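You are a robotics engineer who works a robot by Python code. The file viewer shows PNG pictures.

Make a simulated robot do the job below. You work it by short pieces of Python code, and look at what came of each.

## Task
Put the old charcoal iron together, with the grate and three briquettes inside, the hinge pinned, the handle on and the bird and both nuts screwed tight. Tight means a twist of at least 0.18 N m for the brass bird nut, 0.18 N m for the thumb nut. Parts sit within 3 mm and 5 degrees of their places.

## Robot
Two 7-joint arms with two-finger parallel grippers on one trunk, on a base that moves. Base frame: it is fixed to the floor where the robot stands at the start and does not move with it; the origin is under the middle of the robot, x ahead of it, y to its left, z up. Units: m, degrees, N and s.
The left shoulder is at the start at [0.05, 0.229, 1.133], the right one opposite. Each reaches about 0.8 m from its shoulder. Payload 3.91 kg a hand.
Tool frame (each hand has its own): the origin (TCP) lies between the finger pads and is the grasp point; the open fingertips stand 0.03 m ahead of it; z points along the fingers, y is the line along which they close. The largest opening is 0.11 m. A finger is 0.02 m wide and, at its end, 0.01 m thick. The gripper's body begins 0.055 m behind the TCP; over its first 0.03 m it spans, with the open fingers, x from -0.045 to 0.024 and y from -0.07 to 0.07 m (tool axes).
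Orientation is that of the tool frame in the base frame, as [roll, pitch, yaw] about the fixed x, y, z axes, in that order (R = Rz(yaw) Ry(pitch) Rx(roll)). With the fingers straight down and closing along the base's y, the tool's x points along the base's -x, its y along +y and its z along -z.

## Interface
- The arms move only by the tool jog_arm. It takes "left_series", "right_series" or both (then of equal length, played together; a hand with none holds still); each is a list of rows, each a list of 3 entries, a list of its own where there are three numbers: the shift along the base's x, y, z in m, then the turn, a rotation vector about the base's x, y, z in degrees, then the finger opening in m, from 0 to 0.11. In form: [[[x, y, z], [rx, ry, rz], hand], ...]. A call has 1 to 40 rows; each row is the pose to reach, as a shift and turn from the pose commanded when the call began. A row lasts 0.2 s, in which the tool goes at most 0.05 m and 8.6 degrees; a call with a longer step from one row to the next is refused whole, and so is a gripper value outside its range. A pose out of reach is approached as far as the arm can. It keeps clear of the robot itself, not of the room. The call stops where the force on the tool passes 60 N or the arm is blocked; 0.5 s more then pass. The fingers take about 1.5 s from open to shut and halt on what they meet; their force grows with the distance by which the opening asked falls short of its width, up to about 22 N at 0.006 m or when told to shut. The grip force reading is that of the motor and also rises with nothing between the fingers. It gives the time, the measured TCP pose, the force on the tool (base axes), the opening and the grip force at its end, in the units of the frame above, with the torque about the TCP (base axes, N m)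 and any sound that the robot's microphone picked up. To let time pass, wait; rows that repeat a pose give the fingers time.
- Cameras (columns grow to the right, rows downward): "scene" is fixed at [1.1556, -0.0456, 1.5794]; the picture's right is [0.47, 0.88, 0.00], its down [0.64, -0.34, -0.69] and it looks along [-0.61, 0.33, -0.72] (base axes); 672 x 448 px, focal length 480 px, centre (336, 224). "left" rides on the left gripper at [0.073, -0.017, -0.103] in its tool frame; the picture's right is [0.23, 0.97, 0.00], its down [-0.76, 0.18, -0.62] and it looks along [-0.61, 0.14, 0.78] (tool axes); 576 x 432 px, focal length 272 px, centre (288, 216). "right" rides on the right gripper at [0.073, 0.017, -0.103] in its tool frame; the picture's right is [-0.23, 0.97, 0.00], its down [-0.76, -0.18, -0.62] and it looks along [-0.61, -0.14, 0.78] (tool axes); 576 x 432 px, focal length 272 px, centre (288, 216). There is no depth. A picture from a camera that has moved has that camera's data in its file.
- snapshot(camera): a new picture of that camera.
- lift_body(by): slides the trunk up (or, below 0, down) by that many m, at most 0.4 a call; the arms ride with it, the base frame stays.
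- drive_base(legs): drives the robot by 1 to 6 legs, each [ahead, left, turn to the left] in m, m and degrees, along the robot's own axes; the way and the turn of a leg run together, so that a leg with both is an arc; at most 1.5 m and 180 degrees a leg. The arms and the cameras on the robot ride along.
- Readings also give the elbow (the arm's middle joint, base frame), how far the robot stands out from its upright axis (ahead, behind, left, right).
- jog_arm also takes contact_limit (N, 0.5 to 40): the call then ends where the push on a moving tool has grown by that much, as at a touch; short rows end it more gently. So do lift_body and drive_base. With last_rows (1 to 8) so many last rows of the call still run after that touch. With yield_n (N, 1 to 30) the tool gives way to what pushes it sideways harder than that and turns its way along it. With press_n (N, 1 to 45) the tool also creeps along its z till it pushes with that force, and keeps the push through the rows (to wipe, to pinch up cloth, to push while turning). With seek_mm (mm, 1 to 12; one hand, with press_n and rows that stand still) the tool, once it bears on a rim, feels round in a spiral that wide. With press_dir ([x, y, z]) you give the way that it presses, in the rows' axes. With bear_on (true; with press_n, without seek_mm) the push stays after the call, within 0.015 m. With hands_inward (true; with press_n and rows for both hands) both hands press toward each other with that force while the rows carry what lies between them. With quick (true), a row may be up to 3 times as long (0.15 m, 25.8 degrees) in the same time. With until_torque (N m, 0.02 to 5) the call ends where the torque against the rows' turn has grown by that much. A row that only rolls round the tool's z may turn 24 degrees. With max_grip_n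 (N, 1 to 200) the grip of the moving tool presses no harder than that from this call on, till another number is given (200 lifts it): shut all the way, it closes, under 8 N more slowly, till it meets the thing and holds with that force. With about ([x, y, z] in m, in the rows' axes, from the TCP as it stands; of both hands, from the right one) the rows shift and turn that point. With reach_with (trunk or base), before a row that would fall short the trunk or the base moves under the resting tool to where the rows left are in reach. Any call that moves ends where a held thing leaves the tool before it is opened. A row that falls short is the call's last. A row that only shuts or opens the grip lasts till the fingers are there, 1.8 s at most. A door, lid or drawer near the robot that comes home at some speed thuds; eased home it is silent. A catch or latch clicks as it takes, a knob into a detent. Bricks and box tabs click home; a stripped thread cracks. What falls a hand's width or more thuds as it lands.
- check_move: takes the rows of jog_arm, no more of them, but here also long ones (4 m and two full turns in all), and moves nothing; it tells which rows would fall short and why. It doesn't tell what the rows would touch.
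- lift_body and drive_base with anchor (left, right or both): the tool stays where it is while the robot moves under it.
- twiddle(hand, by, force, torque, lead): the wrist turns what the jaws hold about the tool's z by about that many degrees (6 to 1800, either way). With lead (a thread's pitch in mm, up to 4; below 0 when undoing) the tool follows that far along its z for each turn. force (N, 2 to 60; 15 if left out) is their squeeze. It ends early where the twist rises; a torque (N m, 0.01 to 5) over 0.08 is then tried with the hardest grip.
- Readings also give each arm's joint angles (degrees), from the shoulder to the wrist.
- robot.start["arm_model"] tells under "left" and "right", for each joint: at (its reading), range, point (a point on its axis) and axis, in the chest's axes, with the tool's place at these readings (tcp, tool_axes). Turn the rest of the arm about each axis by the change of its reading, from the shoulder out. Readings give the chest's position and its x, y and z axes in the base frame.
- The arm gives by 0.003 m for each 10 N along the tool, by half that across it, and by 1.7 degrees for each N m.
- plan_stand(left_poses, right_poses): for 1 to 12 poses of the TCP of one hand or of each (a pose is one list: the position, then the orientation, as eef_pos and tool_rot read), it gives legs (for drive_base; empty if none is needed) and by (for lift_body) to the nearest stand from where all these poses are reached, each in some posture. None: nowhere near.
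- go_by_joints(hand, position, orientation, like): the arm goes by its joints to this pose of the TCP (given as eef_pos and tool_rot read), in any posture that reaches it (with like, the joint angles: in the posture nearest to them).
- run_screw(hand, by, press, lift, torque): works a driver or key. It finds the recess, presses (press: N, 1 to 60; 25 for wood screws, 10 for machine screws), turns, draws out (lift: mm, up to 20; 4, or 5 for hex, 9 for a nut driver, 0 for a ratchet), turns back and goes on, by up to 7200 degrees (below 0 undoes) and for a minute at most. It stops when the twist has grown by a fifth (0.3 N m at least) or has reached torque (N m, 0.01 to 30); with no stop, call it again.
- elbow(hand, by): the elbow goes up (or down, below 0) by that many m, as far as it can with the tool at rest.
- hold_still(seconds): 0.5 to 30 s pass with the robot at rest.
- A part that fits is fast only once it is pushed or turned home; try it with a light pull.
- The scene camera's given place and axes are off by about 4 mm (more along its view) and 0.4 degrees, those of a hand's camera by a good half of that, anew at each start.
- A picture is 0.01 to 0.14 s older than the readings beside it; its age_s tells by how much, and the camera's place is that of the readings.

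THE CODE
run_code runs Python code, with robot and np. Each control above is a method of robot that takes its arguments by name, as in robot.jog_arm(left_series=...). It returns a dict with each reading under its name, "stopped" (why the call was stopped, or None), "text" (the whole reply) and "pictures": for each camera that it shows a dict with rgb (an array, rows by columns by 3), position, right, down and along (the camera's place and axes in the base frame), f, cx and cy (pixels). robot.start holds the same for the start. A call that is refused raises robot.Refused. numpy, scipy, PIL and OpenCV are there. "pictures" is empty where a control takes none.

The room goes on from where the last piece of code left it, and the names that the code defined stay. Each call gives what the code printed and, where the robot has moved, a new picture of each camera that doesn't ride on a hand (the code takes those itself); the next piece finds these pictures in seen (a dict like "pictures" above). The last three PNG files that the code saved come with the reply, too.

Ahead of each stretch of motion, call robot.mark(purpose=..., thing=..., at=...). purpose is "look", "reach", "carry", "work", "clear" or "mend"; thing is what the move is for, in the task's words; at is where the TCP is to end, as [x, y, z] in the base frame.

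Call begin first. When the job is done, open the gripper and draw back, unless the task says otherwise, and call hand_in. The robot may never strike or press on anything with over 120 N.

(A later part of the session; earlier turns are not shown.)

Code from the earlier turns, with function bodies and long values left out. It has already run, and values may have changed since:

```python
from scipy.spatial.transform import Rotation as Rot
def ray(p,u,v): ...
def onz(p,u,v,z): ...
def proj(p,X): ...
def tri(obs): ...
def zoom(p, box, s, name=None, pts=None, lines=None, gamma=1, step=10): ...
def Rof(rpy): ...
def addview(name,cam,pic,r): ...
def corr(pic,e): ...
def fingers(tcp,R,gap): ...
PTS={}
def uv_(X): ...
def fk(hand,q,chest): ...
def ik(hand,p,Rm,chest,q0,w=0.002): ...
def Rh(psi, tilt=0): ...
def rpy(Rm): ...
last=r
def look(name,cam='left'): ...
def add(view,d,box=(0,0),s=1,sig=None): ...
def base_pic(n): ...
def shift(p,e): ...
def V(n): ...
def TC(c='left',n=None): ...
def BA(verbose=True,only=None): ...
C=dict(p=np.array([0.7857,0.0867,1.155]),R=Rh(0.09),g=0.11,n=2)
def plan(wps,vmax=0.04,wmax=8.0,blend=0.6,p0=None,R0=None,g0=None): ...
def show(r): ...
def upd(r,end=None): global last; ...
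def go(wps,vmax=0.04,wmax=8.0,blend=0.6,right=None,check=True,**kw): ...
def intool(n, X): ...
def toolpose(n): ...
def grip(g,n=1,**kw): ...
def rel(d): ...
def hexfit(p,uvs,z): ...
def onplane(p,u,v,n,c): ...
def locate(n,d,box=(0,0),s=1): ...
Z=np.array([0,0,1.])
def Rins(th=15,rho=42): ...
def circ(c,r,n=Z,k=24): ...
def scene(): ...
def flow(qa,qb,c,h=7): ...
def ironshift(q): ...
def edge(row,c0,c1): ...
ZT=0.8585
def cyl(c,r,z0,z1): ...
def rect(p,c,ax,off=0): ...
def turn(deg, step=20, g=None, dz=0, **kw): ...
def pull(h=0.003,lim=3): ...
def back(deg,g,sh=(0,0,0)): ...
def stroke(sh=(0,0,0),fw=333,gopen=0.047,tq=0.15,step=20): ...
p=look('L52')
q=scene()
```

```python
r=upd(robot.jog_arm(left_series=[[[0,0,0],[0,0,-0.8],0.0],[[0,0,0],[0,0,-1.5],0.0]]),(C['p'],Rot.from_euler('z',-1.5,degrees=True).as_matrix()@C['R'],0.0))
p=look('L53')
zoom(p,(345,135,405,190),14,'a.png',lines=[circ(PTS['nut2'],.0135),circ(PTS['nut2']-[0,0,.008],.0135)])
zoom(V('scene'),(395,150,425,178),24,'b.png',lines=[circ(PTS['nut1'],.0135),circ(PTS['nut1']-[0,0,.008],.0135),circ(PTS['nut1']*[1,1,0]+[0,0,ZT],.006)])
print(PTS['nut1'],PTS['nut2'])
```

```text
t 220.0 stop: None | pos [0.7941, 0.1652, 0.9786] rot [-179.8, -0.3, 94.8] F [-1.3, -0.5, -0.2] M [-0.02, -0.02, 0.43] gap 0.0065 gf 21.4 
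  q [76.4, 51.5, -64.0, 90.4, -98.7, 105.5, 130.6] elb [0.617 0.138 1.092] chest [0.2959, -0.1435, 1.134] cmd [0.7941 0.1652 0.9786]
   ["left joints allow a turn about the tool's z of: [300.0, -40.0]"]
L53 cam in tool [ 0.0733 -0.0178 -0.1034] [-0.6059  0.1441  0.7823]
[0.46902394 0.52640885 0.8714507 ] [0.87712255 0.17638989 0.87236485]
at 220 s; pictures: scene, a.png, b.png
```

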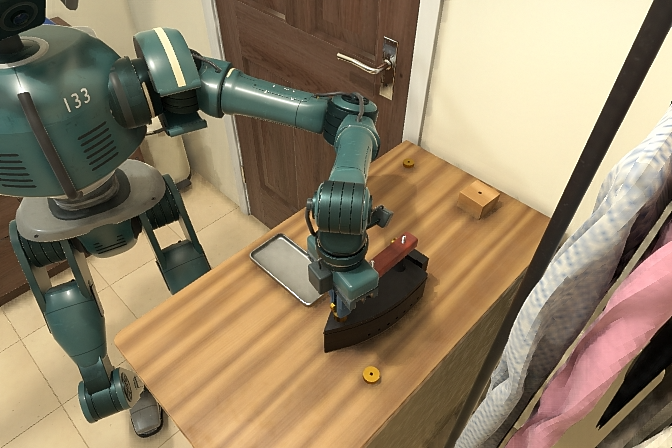

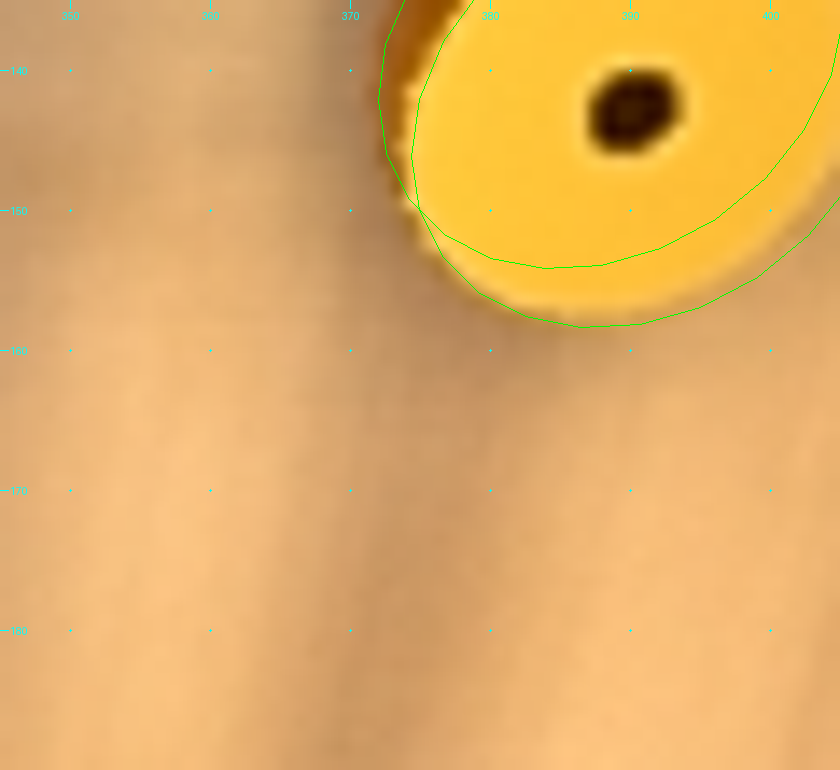

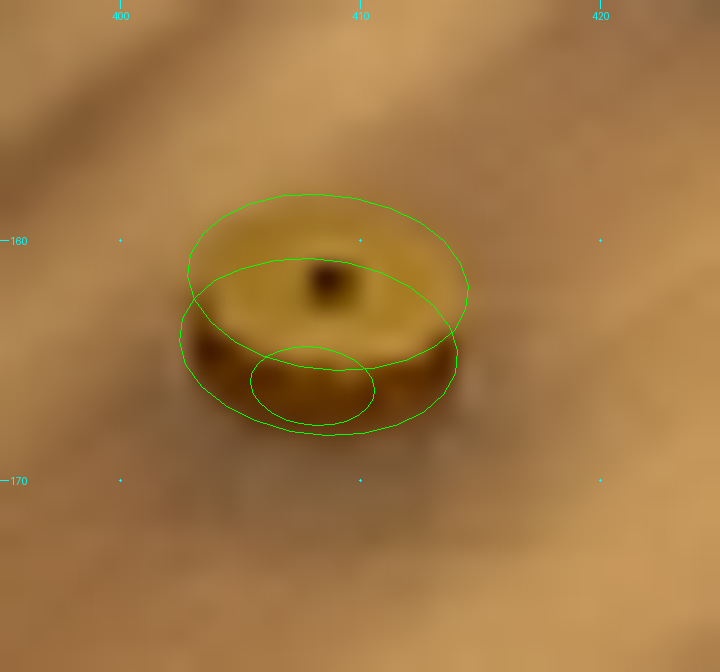

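```python
def xyline(p,uv):
    o,d=ray(p,*uv);return o[:2],d[:2]/np.linalg.norm(d[:2])
A=np.zeros((2,2));b=np.zeros(2)
for pp,uv in[(V('scene'),(610,110)),(V('L41'),(40,205)),(V('L1'),(520,242))]:
    o,d=xyline(pp,uv);M=np.eye(2)-np.outer(d,d);A+=M;b+=M@o
pole=np.linalg.solve(A,b);print(pole,np.linalg.norm(pole-PTS['nut2'][:2]))
for pp,uv in[(V('scene'),(660,122)),(V('scene'),(560,240)),(V('L41'),(60,165)),(V('L41'),(5,203)),(V('L1'),(335,200)),(V('L1'),(335,260))]:
    o,d=xyline(pp,uv);print(o.round(3),round(np.degrees(np.arctan2(d[1],d[0])),1),'passes nut at',round(float(d[0]*(PTS['nut2'][1]-o[1])-d[1]*(PTS['nut2'][0]-o[0])),3))
```

```text
[0.89952909 0.44744289] 0.2719775391330969
[ 1.155 -0.042] 112.8 passes nut at 0.171
[ 1.155 -0.042] 116.3 passes nut at 0.152
[0.977 0.074] 97.6 passes nut at 0.085
[0.977 0.074] 97.4 passes nut at 0.086
[0.712 0.07 ] 29.6 passes nut at 0.011
[0.712 0.07 ] 26.0 passes nut at 0.023
at 220 s; pictures: none, as the robot has not moved
```

```python
robot.mark(purpose="clear",thing="brass bird nut",at=(C['p']+0.04*Z).tolist())
grip(0.02)
c=PTS['nut2']
robot.mark(purpose="reach",thing="thumb nut",at=[c[0],c[1],0.8925])
go([(C['p']+0.042*Z,None,0.026),((c[0]-0.005,c[1],1.015),Rh(220),0.04),((c[0],c[1],0.925),Rh(200),None)],0.025)
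p=look('L54')
zoom(p,(230,90,350,210),8,'a.png',lines=[circ(c,.0133),circ(c-[0,0,.008],.0133)],pts=[c])
```

```text
t 220.6 stop: None | pos [0.7941, 0.1652, 0.9786] rot [-179.9, -0.3, 93.8] F [-0.4, -0.2, 0.1] M [-0.01, -0.05, 0.0] gap 0.0204 gf 0.2 
  q [76.4, 51.5, -64.0, 90.5, -98.7, 105.4, 129.6] elb [0.617 0.138 1.092] chest [0.2959, -0.1435, 1.134] cmd [0.7941 0.1652 0.9786]
   ["left joints allow a turn about the tool's z of: [300.0, -40.0]", 'left_mean force: [-0.33, -0.01, -0.04]']
t 223.8 stop: None | pos [0.8784, 0.177, 0.9251] rot [-179.8, 0.1, 19.9] F [0.8, 0.4, 0.1] M [-0.05, -0.02, -0.04] gap 0.039 gf 0.2 
  q [81.9, 39.9, -78.1, 63.0, -98.6, 93.3, 42.0] elb [0.645 0.083 1.104] chest [0.2959, -0.1434, 1.1335] cmd [0.8774 0.1765 0.925 ]
   ["left joints allow a turn about the tool's z of: [210.0, -130.0]"]
L54 cam in tool [ 0.0725 -0.0175 -0.1023] [-0.6086  0.1407  0.7809]
at 224 s; pictures: scene, a.png
```

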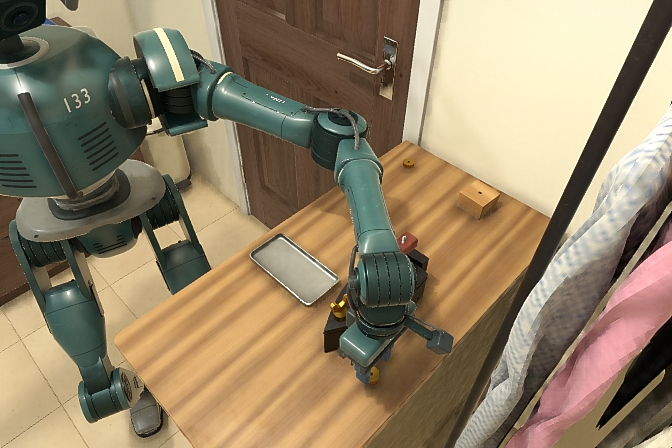

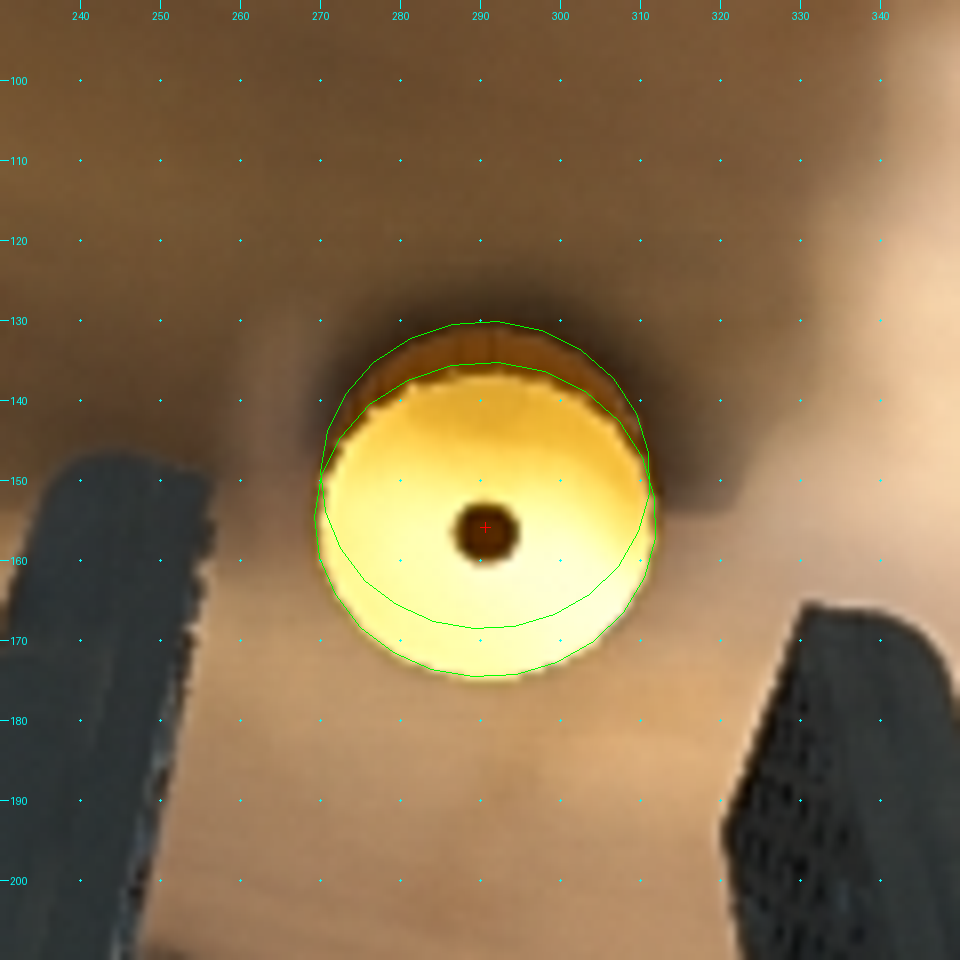

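```python
d=intool('L54',onz(p,230+487/8,90+532/8,c[2]));print(d)
go([(rel([d[0],d[1],d[2]-0.020]),None,0.036)],vmax=0.016)
r=grip(0.0,2)
p=look('L55')
t=TC('left','L55')
zoom(t,(230,120,350,240),8,'a.png',lines=[circ([0,0,.02],.013),circ([0,0,.028],.013)],pts=[[0,0,.02]])
print(intool('L55',c))
```

```text
[-0.00111254  0.00085876  0.05251965]
t 225.1 stop: None | pos [0.877, 0.1756, 0.8924] rot [-179.8, 0.1, 20.0] F [0.0, 0.1, -0.3] M [0.0, -0.02, 0.02] gap 0.0362 gf 0.0 
  q [78.8, 39.5, -78.7, 62.3, -99.5, 89.8, 41.9] elb [0.644 0.08  1.088] chest [0.2959, -0.1435, 1.1335] cmd [0.8768 0.1754 0.8925]
   ["left joints allow a turn about the tool's z of: [210.0, -130.0]"]
t 225.8 stop: None | pos [0.8768, 0.1756, 0.8923] rot [-179.9, 0.1, 19.9] F [0.1, 0.3, -0.7] M [0.01, -0.03, -0.01] gap 0.0246 gf 22.4 
  q [78.8, 39.6, -78.7, 62.4, -99.5, 89.8, 41.9] elb [0.644 0.08  1.088] chest [0.2959, -0.1435, 1.1335] cmd [0.8768 0.1754 0.8925]
   ["left joints allow a turn about the tool's z of: [210.0, -130.0]", 'left_mean force: [0.19, -0.2, -0.19]']
L55 cam in tool [ 0.0731 -0.0169 -0.1043] [-0.6067  0.142   0.7822]
[ 0.00051291 -0.00069049  0.02057911]
at 226 s; pictures: scene, a.png
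```

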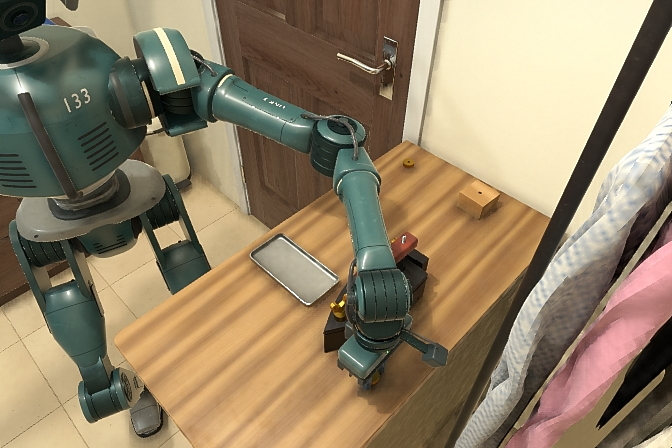

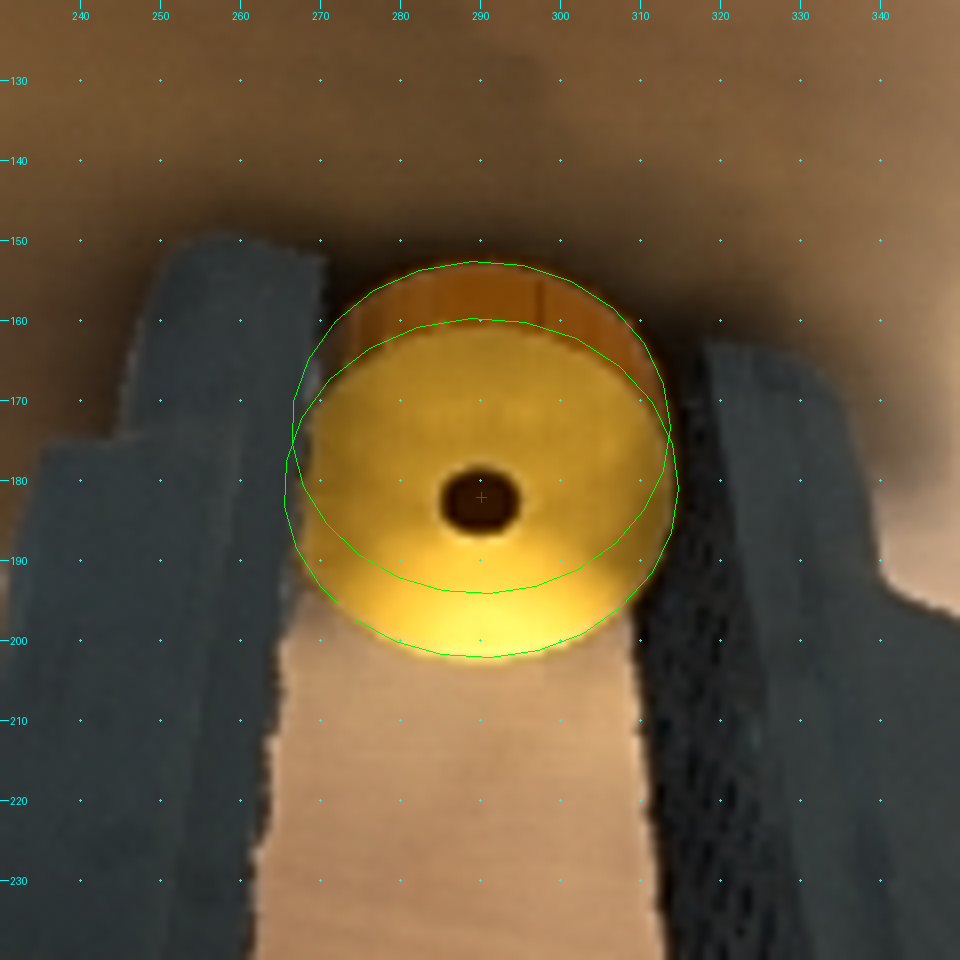

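```python
TF2=np.array([0.7770,0.2287,1.0098])
robot.mark(purpose="carry",thing="thumb nut",at=[TF2[0],TF2[1],1.04])
w=[(C['p']+0.13*Z,Rh(235),None),((0.83,0.2,1.08),Rh(275),None),((TF2[0],TF2[1],1.074),Rh(302),None)]
go(w,0.025,check='only');go(w,0.025)
p=look('L56')
zoom(p,(230,60,370,220),7,'a.png',gamma=.8,pts=[TF2,TF2-0.0133*Z])
q56=scene();zoom(q56,(345,215,425,290),12,'b.png',gamma=.7,pts=[TF2,C['p']+C['R']@[0,0,.034]])
zoom(p,(0,0,576,300),2.5,'c.png',gamma=.7,step=20)
```

```text
16 every row is in reach
t 229.3 stop: None | pos [0.7777, 0.2279, 1.073] rot [179.9, 0.0, 121.8] F [0.1, -0.2, -0.8] M [-0.02, -0.03, 0.0] gap 0.0246 gf 21.8 
  q [104.0, 59.5, -85.8, 86.0, -83.9, 106.6, 149.4] elb [0.594 0.176 1.175] chest [0.296, -0.1425, 1.1321] cmd [0.7771 0.2286 1.0738]
   ["left joints allow a turn about the tool's z of: [320.0, -20.0]"]
L56 cam in tool [ 0.0755 -0.0165 -0.103 ] [-0.6075  0.1418  0.7815]
at 229 s; pictures: scene, a.png, b.png, c.png
```

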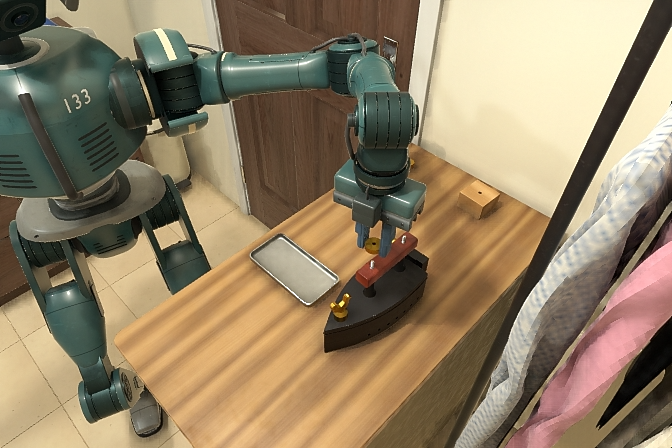

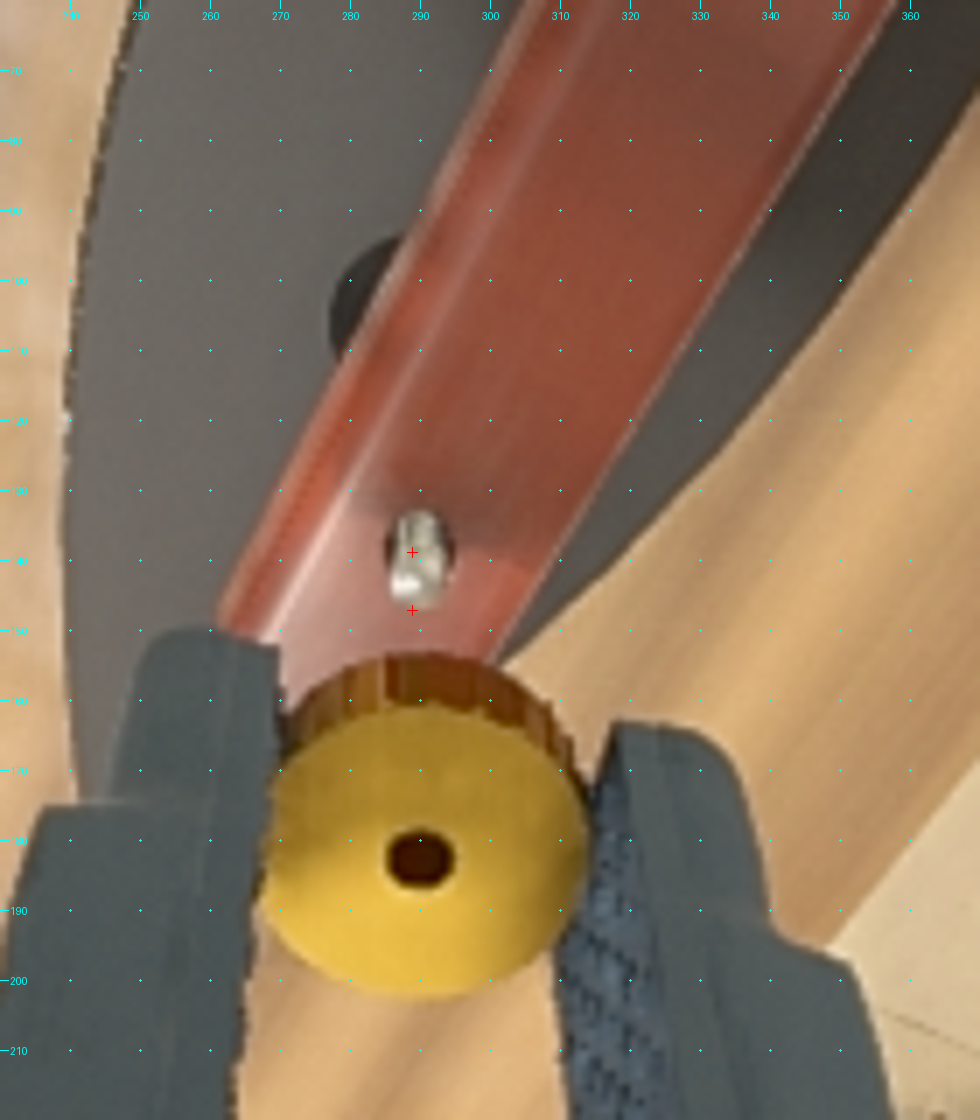

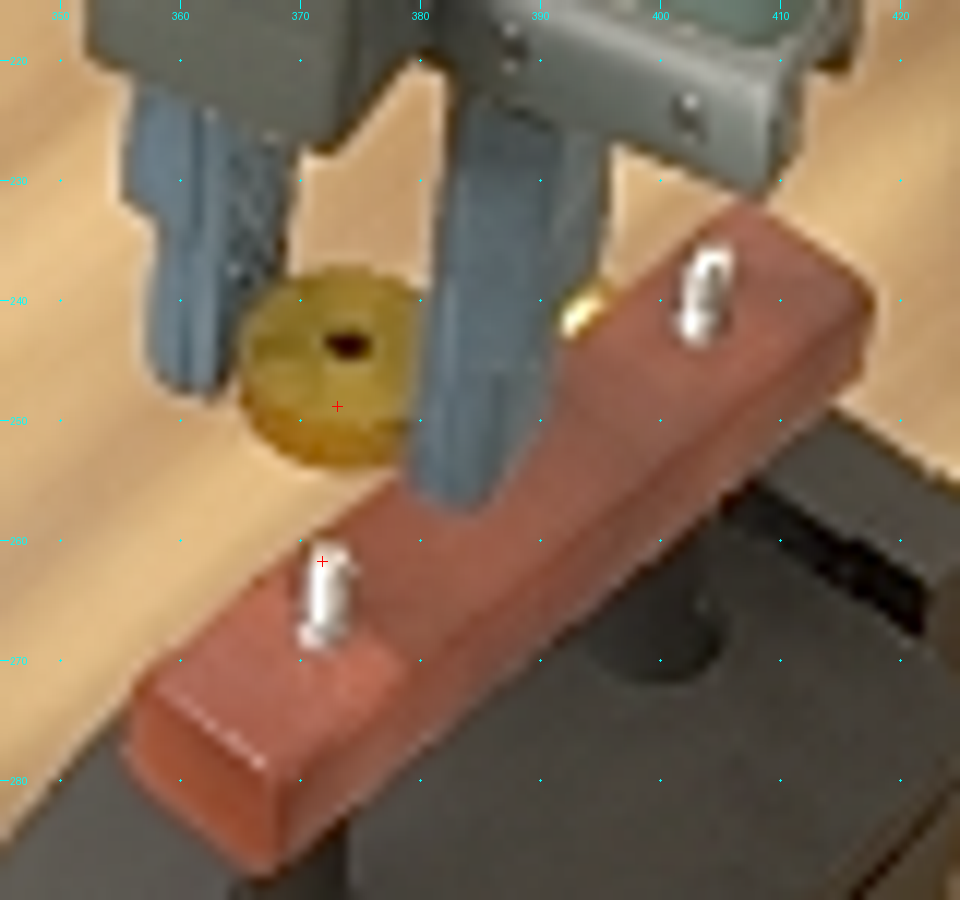

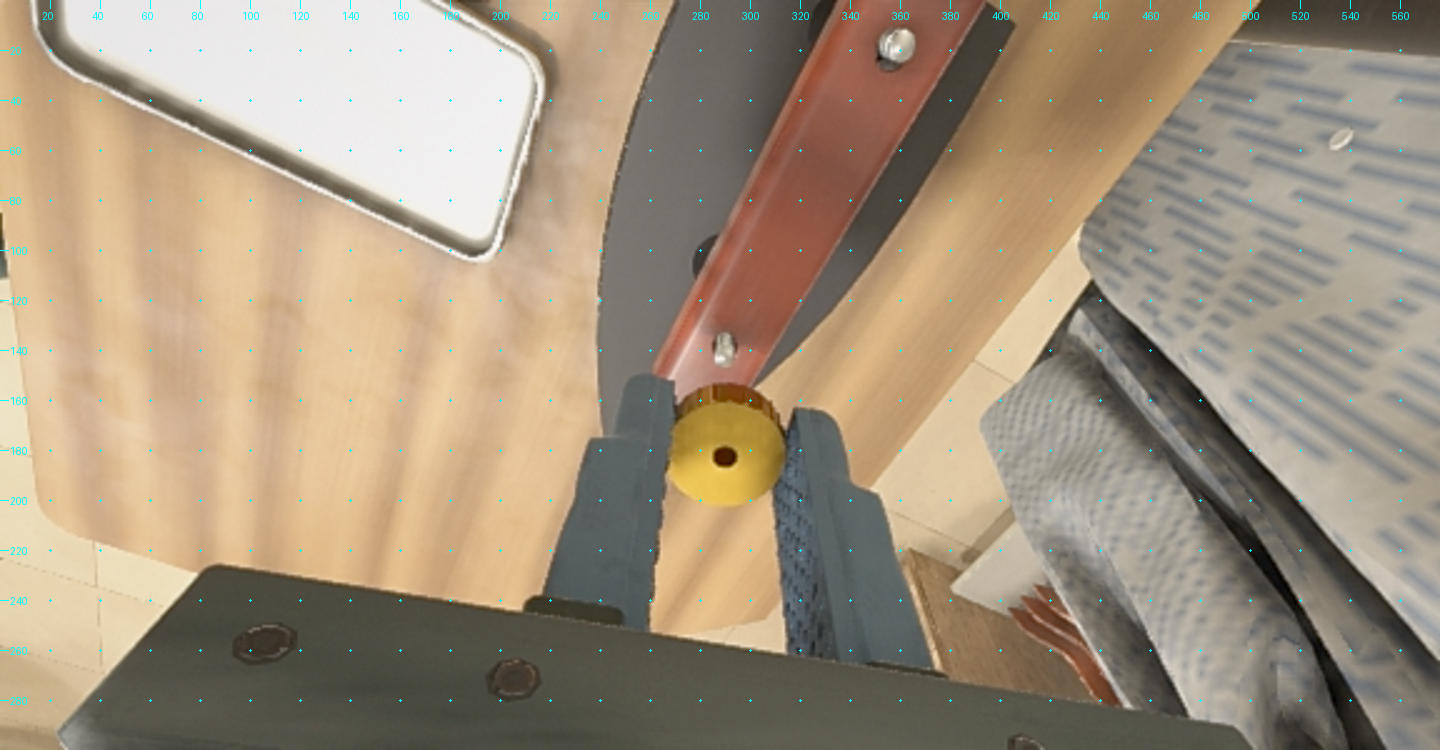

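```python
Xs,e1=tri([(p,289.4,143.6),(q56,372.6,261.7)]);Xn,e2=tri([(p,290.0,182.7),(q56,374.0,243.7)]);Xr,e3=tri([(p,358.9,18),(q56,404.3,237.0)])
print(Xs,e1,Xn,e2,Xr,e3,np.linalg.norm(Xr-Xs));print(intool('L56',Xs),intool('L56',Xn),Xs-Xn)
for z in(.061,.063,.065):
    a=onz(TC(),289.4,143.6,z);print(z,a,np.linalg.norm(a-onz(TC(),358.9,18,z)))
```

```text
[0.77612163 0.23030828 1.00814831] [array([ 0.3, -0. ]), array([-0.1, -0. ])] [0.77794385 0.2285164  1.05223805] [array([ 0.2, -0. ]), array([-0.1, -0. ])] [0.75460041 0.30249524 1.00546706] [array([ 1.6, -0.5]), array([-0.5,  0.1])] 0.07537445982639043
[ 0.00173061 -0.00049191  0.06493405] [-0.0007933   0.00019605  0.02084785] [-0.00182222  0.00179188 -0.04408974]
0.061 [ 0.00332992 -0.00110526  0.061     ] 0.07301934111718307
0.063 [ 0.00247625 -0.00090259  0.063     ] 0.0739088365723992
0.065 [ 0.00162257 -0.00069991  0.065     ] 0.07479833202761534
at 229 s; pictures: none, as the robot has not moved
```

```python
PTS['RS']=onz(p,358.9,18,Xs[2])
go([(C['p']+[-0.0018,0.0016,-0.027],None,None)],0.012)
p=look('L57');q57=scene()
zoom(p,(250,0,410,220),5,'a.png',gamma=.8,pts=[PTS['RS'],Xs])
zoom(q57,(350,225,420,285),14,'b.png',gamma=.7,pts=[Xs,Xs*[1,1,0]+[0,0,Xn[2]-.027]])
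zoom(V('L56'),(340,0,380,40),14,'c.png',gamma=.8,pts=[PTS['RS']])
```

```text
t 230.5 stop: None | pos [0.7752, 0.2294, 1.048] rot [179.9, 0.0, 121.6] F [-0.8, -0.6, -1.0] M [-0.02, -0.01, 0.02] gap 0.0246 gf 22.1 
  q [101.2, 61.1, -86.4, 88.4, -84.9, 103.5, 149.6] elb [0.588 0.18  1.166] chest [0.2961, -0.1426, 1.1321] cmd [0.7753 0.23   1.047 ]
   ["left joints allow a turn about the tool's z of: [320.0, -20.0]"]
L57 cam in tool [ 0.073  -0.0163 -0.1019] [-0.607   0.1405  0.7821]
at 231 s; pictures: scene, a.png, b.png, c.png
```

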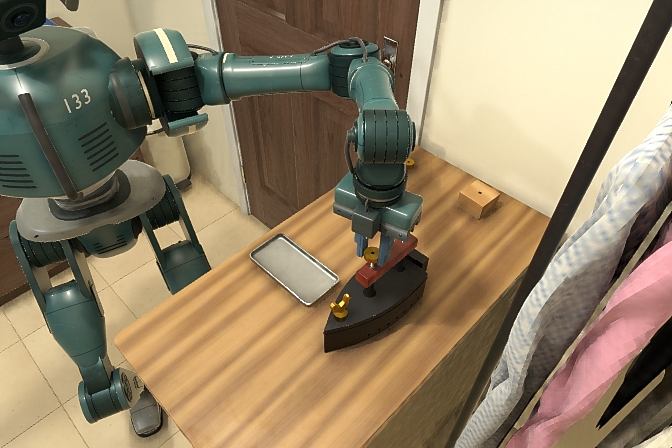

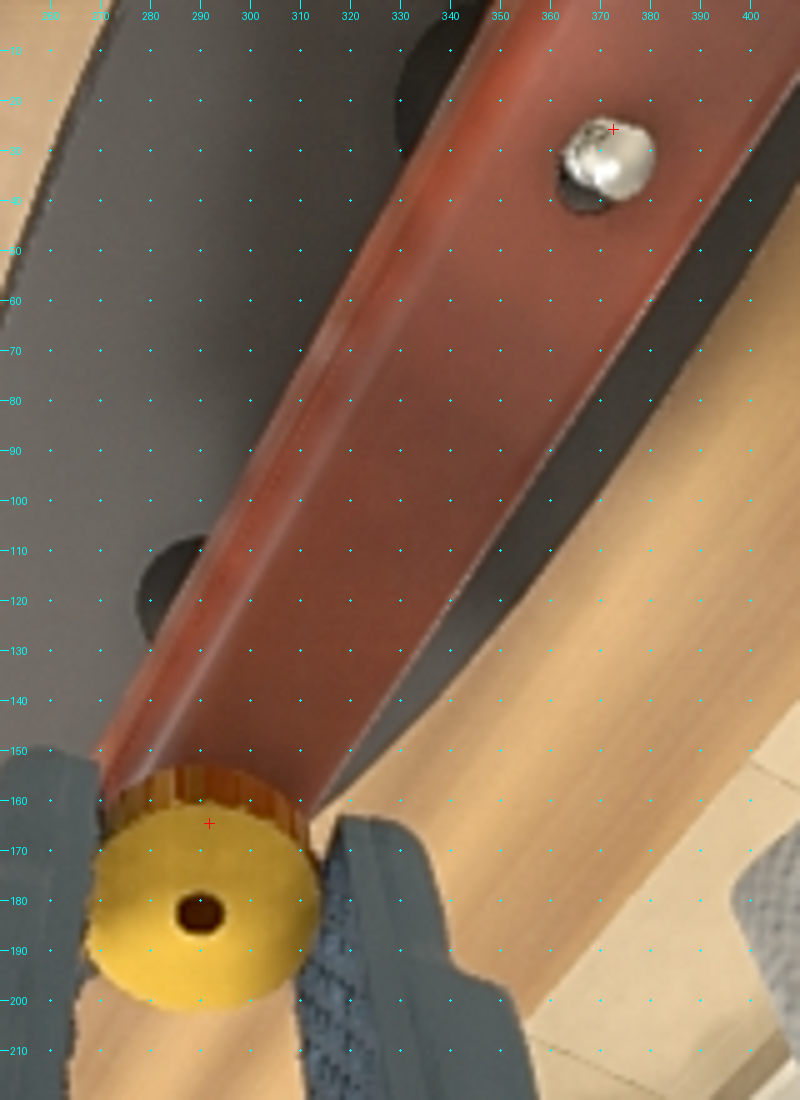

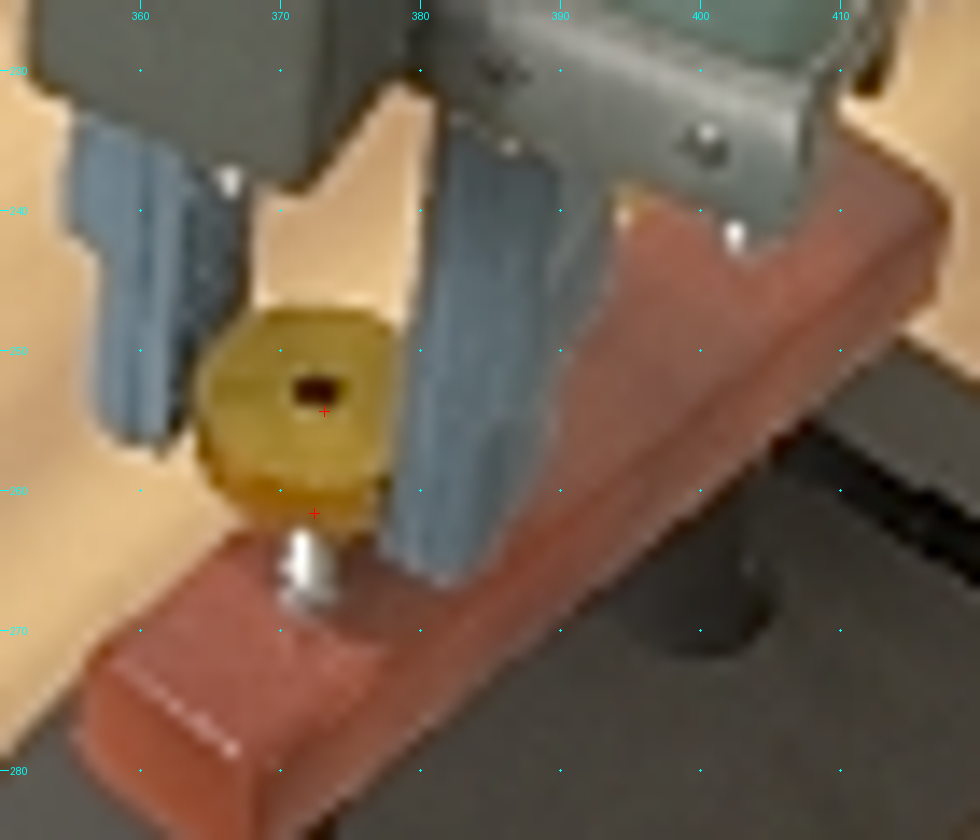

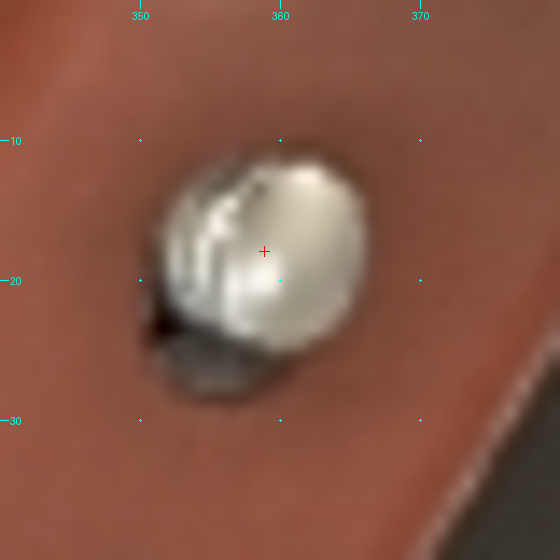

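```python
p6=V('L56');PTS['RS']=onz(p6,360.8,18.3,Xs[2]);print(np.linalg.norm(PTS['RS']-Xs))
PTS['fl']=onz(p6,230+329/7,60+315/7,.9288)
locate('L57',dict(RS=(374.6,31.9),fl=(277.2,120)))
p=V('L57');Xn2,e=tri([(p,290.0,182.7),(q57,372.6,252.9)]);print(Xn2,e,intool('L57',Xn2),intool('L57',Xs),Xs-Xn2)
```

```text
0.07498005921019234
locate [-1.3  1.3 -1.1] [-0.2 -0.1  0.3 -0.1] [0.7741 0.2309 1.0463] [-180.     -0.    121.75]
[0.7741329  0.23059583 1.02646921] [array([-0.2,  0. ]), array([0.1, 0. ])] [-0.00025185 -0.00015033  0.01981746] [-0.00154316  0.00138996  0.0381383 ] [ 0.00198873 -0.00028755 -0.0183209 ]
at 231 s; pictures: none, as the robot has not moved
```

```python
def setdown(sh,depth,lim=4):
    sh=np.array([sh[0],sh[1],0.])
    rows=[[sh.tolist(),[0,0,0],C['g']]]+[[(sh+[0,0,-z]).tolist(),[0,0,0],C['g']] for z in [0.0008]+list(np.arange(0.0025,depth+1e-6,0.002))]
    return upd(robot.jog_arm(left_series=rows,contact_limit=lim),(C['p']+rows[-1][0],C['R'],C['g']))
r=setdown((0.0018,-0.0004),0.017)
p=look('L58');q58=scene()
zoom(p,(250,0,410,220),5,'a.png',gamma=.8,pts=[PTS['RS'],Xs,PTS['fl']])
zoom(q58,(350,225,420,285),14,'b.png',gamma=.7,pts=[Xs,Xs*[1,1,0]+[0,0,C['p'][2]-.02]])
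```

```text
t 232.2 stop: stopped in row 6 (left hand): the force on the tool changed by as much as was asked; the commanded pose now lies on the row's line, as far along as the tool got | pos [0.7761, 0.2287, 1.0419] rot [179.8, 0.0, 122.0] F [0.6, 0.2, -1.0] M [0.01, -0.01, 0.02] gap 0.0246 gf 21.4 
  q [100.5, 61.0, -86.5, 88.2, -85.3, 102.7, 149.9] elb [0.587 0.183 1.166] chest [0.2961, -0.1427, 1.1321] cmd [0.7761 0.2287 1.0419]
   ["left joints allow a turn about the tool's z of: [320.0, -20.0]", "stopped in row 6 (left hand): the force on the tool changed by as much as was asked; the commanded pose now lies on the row's line, as far along as the tool got"]
L58 cam in tool [ 0.0735 -0.0152 -0.1022] [-0.6072  0.1417  0.7818]
at 232 s; pictures: scene, a.png, b.png
```

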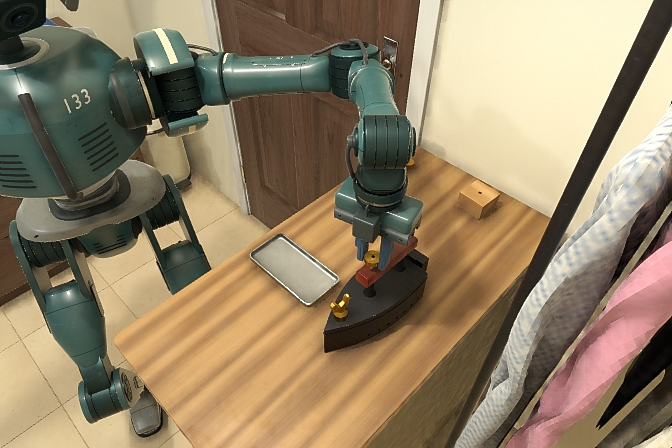

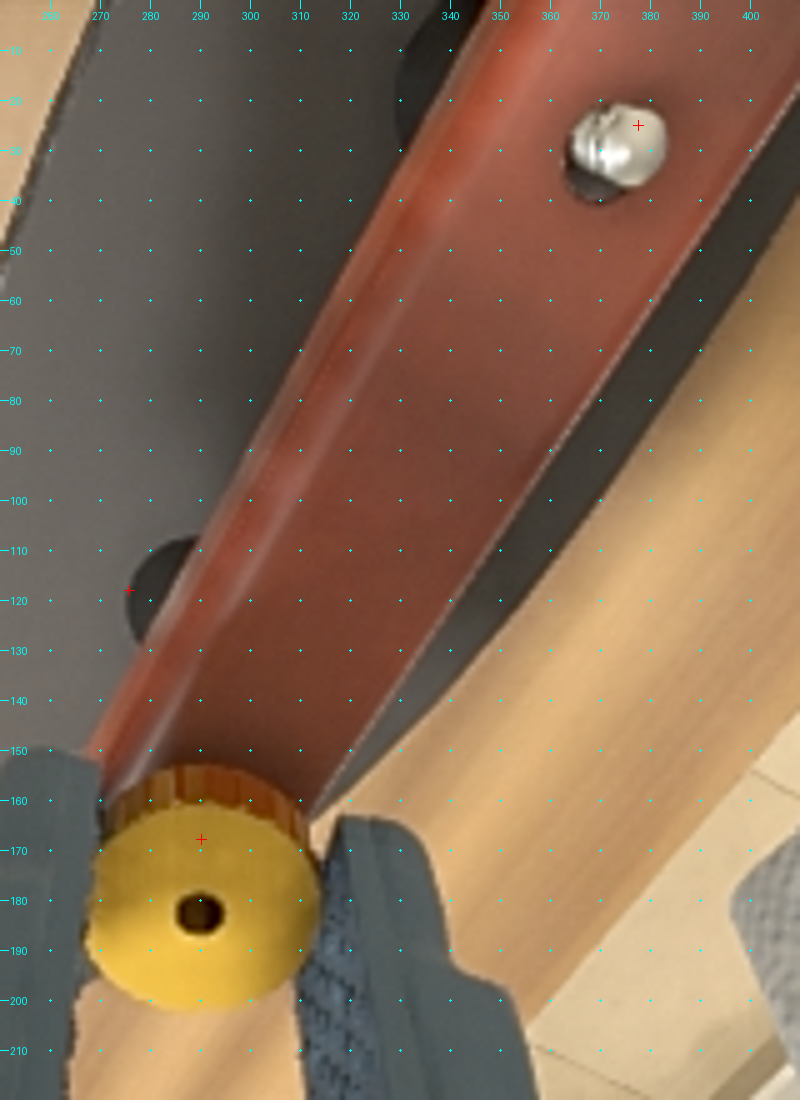

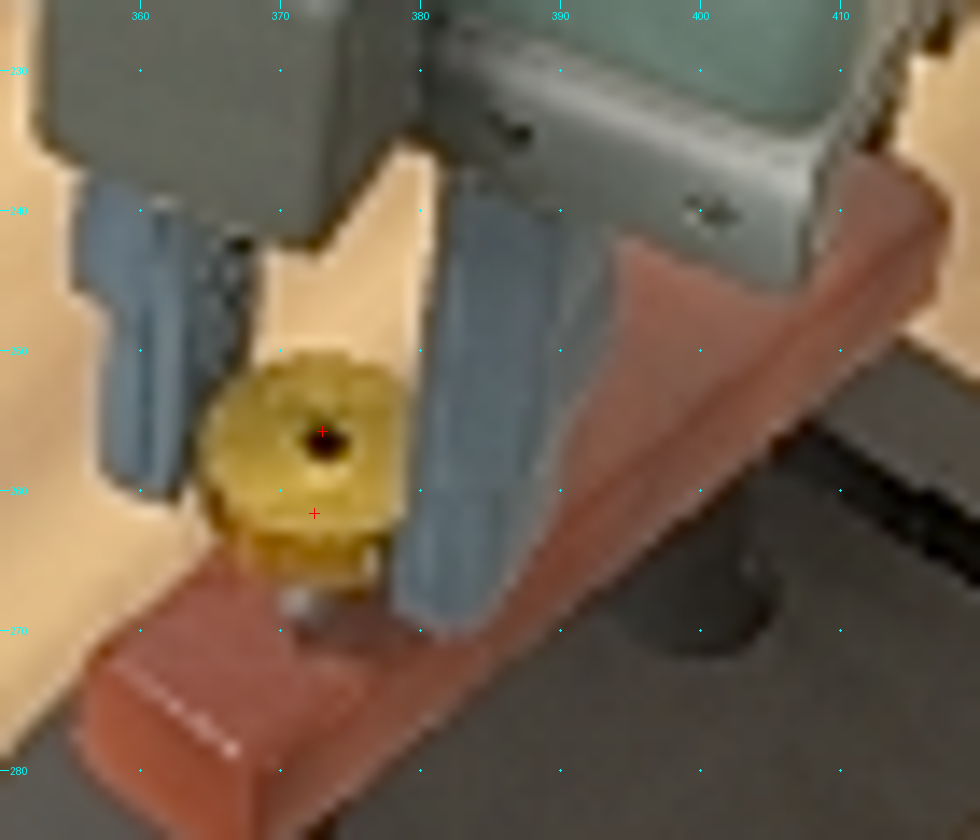

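```python
import inspect
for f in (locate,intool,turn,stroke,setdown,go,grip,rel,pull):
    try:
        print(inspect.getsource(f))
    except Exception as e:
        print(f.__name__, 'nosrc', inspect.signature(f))
locate('L58',dict(RS=(376.8,28.9),fl=(275.1,119.8)))
print(intool('L58',Xs))
print(C)
```

```text
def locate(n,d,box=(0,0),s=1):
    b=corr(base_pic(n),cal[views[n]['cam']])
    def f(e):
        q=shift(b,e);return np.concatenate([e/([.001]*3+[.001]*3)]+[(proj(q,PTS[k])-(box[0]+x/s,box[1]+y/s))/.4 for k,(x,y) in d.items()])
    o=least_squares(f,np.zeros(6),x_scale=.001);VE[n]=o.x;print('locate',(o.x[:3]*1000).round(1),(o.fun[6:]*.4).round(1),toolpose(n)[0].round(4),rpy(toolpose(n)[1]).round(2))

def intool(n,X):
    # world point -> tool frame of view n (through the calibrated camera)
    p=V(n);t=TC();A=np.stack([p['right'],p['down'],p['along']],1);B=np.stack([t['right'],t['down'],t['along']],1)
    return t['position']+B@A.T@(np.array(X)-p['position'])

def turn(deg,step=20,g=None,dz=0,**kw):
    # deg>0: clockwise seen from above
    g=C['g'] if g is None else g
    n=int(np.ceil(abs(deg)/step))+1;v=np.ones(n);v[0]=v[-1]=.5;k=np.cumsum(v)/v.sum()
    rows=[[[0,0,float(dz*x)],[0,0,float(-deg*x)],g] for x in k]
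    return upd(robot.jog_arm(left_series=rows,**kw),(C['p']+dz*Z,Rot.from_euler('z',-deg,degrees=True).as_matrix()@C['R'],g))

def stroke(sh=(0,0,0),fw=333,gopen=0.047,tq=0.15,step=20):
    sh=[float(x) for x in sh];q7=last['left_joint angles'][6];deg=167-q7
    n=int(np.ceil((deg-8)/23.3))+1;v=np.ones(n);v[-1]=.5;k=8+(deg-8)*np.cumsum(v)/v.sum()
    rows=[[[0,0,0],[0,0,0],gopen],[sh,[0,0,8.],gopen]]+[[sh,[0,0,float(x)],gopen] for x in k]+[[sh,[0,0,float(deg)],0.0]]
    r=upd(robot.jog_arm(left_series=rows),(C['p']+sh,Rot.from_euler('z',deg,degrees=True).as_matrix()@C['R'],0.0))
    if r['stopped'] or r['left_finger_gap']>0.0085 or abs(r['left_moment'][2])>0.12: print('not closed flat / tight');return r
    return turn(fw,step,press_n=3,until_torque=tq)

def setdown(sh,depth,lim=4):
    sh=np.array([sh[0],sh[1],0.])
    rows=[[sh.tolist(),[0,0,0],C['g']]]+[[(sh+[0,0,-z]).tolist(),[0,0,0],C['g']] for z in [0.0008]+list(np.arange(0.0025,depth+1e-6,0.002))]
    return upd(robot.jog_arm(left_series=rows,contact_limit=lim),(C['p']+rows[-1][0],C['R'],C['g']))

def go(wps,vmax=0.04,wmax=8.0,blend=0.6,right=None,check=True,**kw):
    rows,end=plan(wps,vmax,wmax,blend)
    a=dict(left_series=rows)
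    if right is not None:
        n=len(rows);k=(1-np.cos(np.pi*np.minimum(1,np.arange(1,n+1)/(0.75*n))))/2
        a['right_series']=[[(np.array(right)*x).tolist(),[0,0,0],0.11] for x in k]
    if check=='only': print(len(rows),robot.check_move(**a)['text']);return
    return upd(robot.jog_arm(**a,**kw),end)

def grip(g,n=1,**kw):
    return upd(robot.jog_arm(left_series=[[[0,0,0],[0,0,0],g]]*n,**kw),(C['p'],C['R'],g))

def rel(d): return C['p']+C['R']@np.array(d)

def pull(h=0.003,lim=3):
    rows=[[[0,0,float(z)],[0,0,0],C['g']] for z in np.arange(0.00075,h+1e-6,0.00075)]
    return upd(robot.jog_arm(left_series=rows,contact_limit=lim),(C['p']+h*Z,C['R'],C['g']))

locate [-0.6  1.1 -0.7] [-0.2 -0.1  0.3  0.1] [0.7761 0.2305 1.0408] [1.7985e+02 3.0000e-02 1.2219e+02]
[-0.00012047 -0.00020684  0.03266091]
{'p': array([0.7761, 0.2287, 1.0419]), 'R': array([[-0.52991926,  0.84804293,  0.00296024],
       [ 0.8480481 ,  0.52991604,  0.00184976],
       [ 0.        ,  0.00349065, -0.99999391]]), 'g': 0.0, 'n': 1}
at 232 s; pictures: none, as the robot has not moved
```

```python
robot.mark(purpose="work",thing="thumb nut",at=[0.7761,0.2295,1.031])
r=turn(310,20,press_n=3,until_torque=0.15)
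q=look('L59')
zoom(q,(190,0,420,260),3,'a.png')
```

```text
!! off by [ 0.0009  0.0014 -0.0088]
t 236.1 stop: None | pos [0.777, 0.2301, 1.0331] rot [179.9, -0.1, 171.8] F [-2.5, 1.4, 5.1] M [-0.03, 0.0, 0.01] gap 0.0246 gf 22.6 
  q [91.4, 60.6, -75.4, 88.6, -89.6, 106.1, -160.3] elb [0.593 0.181 1.14 ] chest [0.2956, -0.1428, 1.1321] cmd [0.7761 0.2287 1.0419]
   ["left joints allow a turn about the tool's z of: [10.0, -330.0]"]
L59 cam in tool [ 0.0737 -0.0171 -0.1037] [-0.6073  0.1386  0.7823]
at 236 s; pictures: scene, a.png
```

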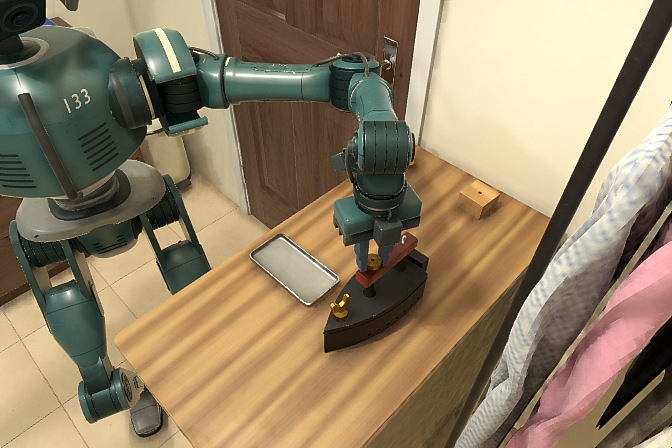

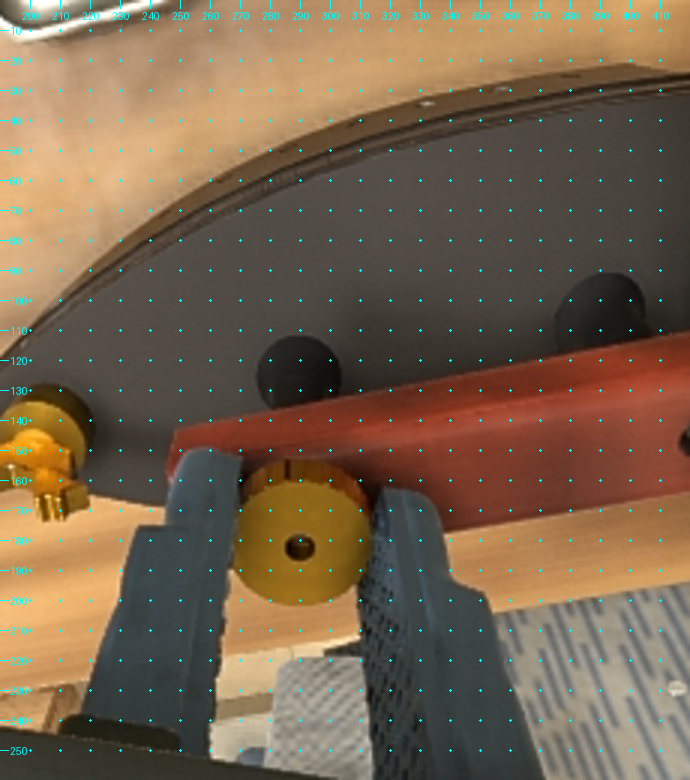

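```python
print([k for k in last.keys()])
def stroke_n(sh=(0,0,0),fw=330,gopen=0.035,tq=0.15,step=20):
    sh=[float(x) for x in sh];q7=last['left_joint angles'][6];deg=166-q7
    n=int(np.ceil((deg-8)/23.3))+1;v=np.ones(n);v[-1]=.5;k=8+(deg-8)*np.cumsum(v)/v.sum()
    rows=[[[0,0,0],[0,0,0],gopen],[sh,[0,0,8.],gopen]]+[[sh,[0,0,float(x)],gopen] for x in k]+[[sh,[0,0,float(deg)],0.0]]
    r=upd(robot.jog_arm(left_series=rows),(C['p']+sh,Rot.from_euler('z',deg,degrees=True).as_matrix()@C['R'],0.0))
    if r['stopped'] or not 0.022<r['left_finger_gap']<0.027 or abs(r['left_moment'][2])>0.12: print('odd grip');return r
    return turn(fw,step,press_n=3,until_torque=tq)
C['p']=np.array([0.777,0.2301,1.0331])
r=stroke_n((-0.0005,0.0003,0.0005))
```

```text
['stopped', 'text', 't', 'left_eef_pos', 'left_tool_rot', 'left_force', 'left_moment', 'left_finger_gap', 'left_gripper_force', 'left_joint angles', 'left_elbow', 'right_eef_pos', 'right_tool_rot', 'right_force', 'right_moment', 'right_finger_gap', 'right_gripper_force', 'right_joint angles', 'right_elbow', "left joints allow a turn about the tool's z of", 'trunk travel left (down, up)', 'robot x, y, heading', 'stands out', 'chest position', 'chest axes', 'pictures']
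t 241.2 stop: None | pos [0.7768, 0.2278, 1.0326] rot [179.8, 0.1, 138.1] F [-0.6, -0.3, -0.2] M [-0.05, -0.02, 0.02] gap 0.023 gf 21.9 
  q [90.4, 60.7, -74.1, 89.0, -90.2, 106.1, 166.2] elb [0.593 0.18  1.139] chest [0.2961, -0.1427, 1.1326] cmd [0.7767 0.2291 1.0331]
   ["left joints allow a turn about the tool's z of: [330.0, 0.0]"]
t 245.2 stop: None | pos [0.7773, 0.2291, 1.0315] rot [179.9, 0.0, 167.9] F [-0.4, 0.3, 3.2] M [0.02, -0.01, 0.04] gap 0.023 gf 22.1 
  q [86.6, 60.0, -68.9, 88.8, -92.2, 108.1, -164.0] elb [0.593 0.176 1.13 ] chest [0.296, -0.1428, 1.1326] cmd [0.7767 0.2291 1.0331]
   ["left joints allow a turn about the tool's z of: [0.0, -330.0]"]
at 245 s; pictures: scene
```

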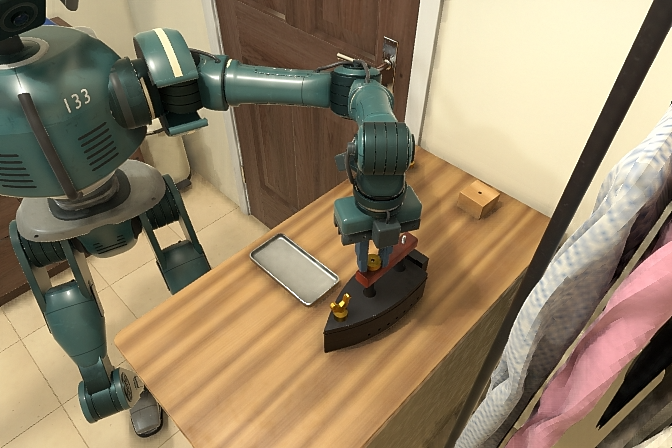

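```python
r=stroke_n((0,0,0.0008))
q=look('L60')
zoom(q,(230,120,350,230),6,'a.png')
```

```text
t 249.8 stop: None | pos [0.775, 0.2298, 1.0313] rot [180.0, 0.1, 138.6] F [-0.2, -0.5, 0.3] M [0.0, 0.0, 0.02] gap 0.0244 gf 22.0 
  q [87.2, 60.4, -69.7, 89.1, -91.8, 107.7, 166.5] elb [0.593 0.178 1.135] chest [0.2963, -0.1428, 1.1312] cmd [0.7761 0.2293 1.033 ]
   ["left joints allow a turn about the tool's z of: [330.0, 0.0]"]
t 253.8 stop: None | pos [0.7753, 0.2297, 1.0314] rot [-179.9, 0.3, 168.2] F [-0.5, -2.8, 2.7] M [-0.06, 0.0, 0.03] gap 0.024 gf 22.1 
  q [85.0, 60.1, -66.9, 89.1, -92.9, 108.4, -163.8] elb [0.594 0.177 1.127] chest [0.296, -0.1432, 1.1312] cmd [0.7761 0.2293 1.033 ]
   ["left joints allow a turn about the tool's z of: [0.0, -330.0]"]
L60 cam in tool [ 0.0716 -0.017  -0.102 ] [-0.6055  0.1423  0.783 ]
at 254 s; pictures: scene, a.png
```

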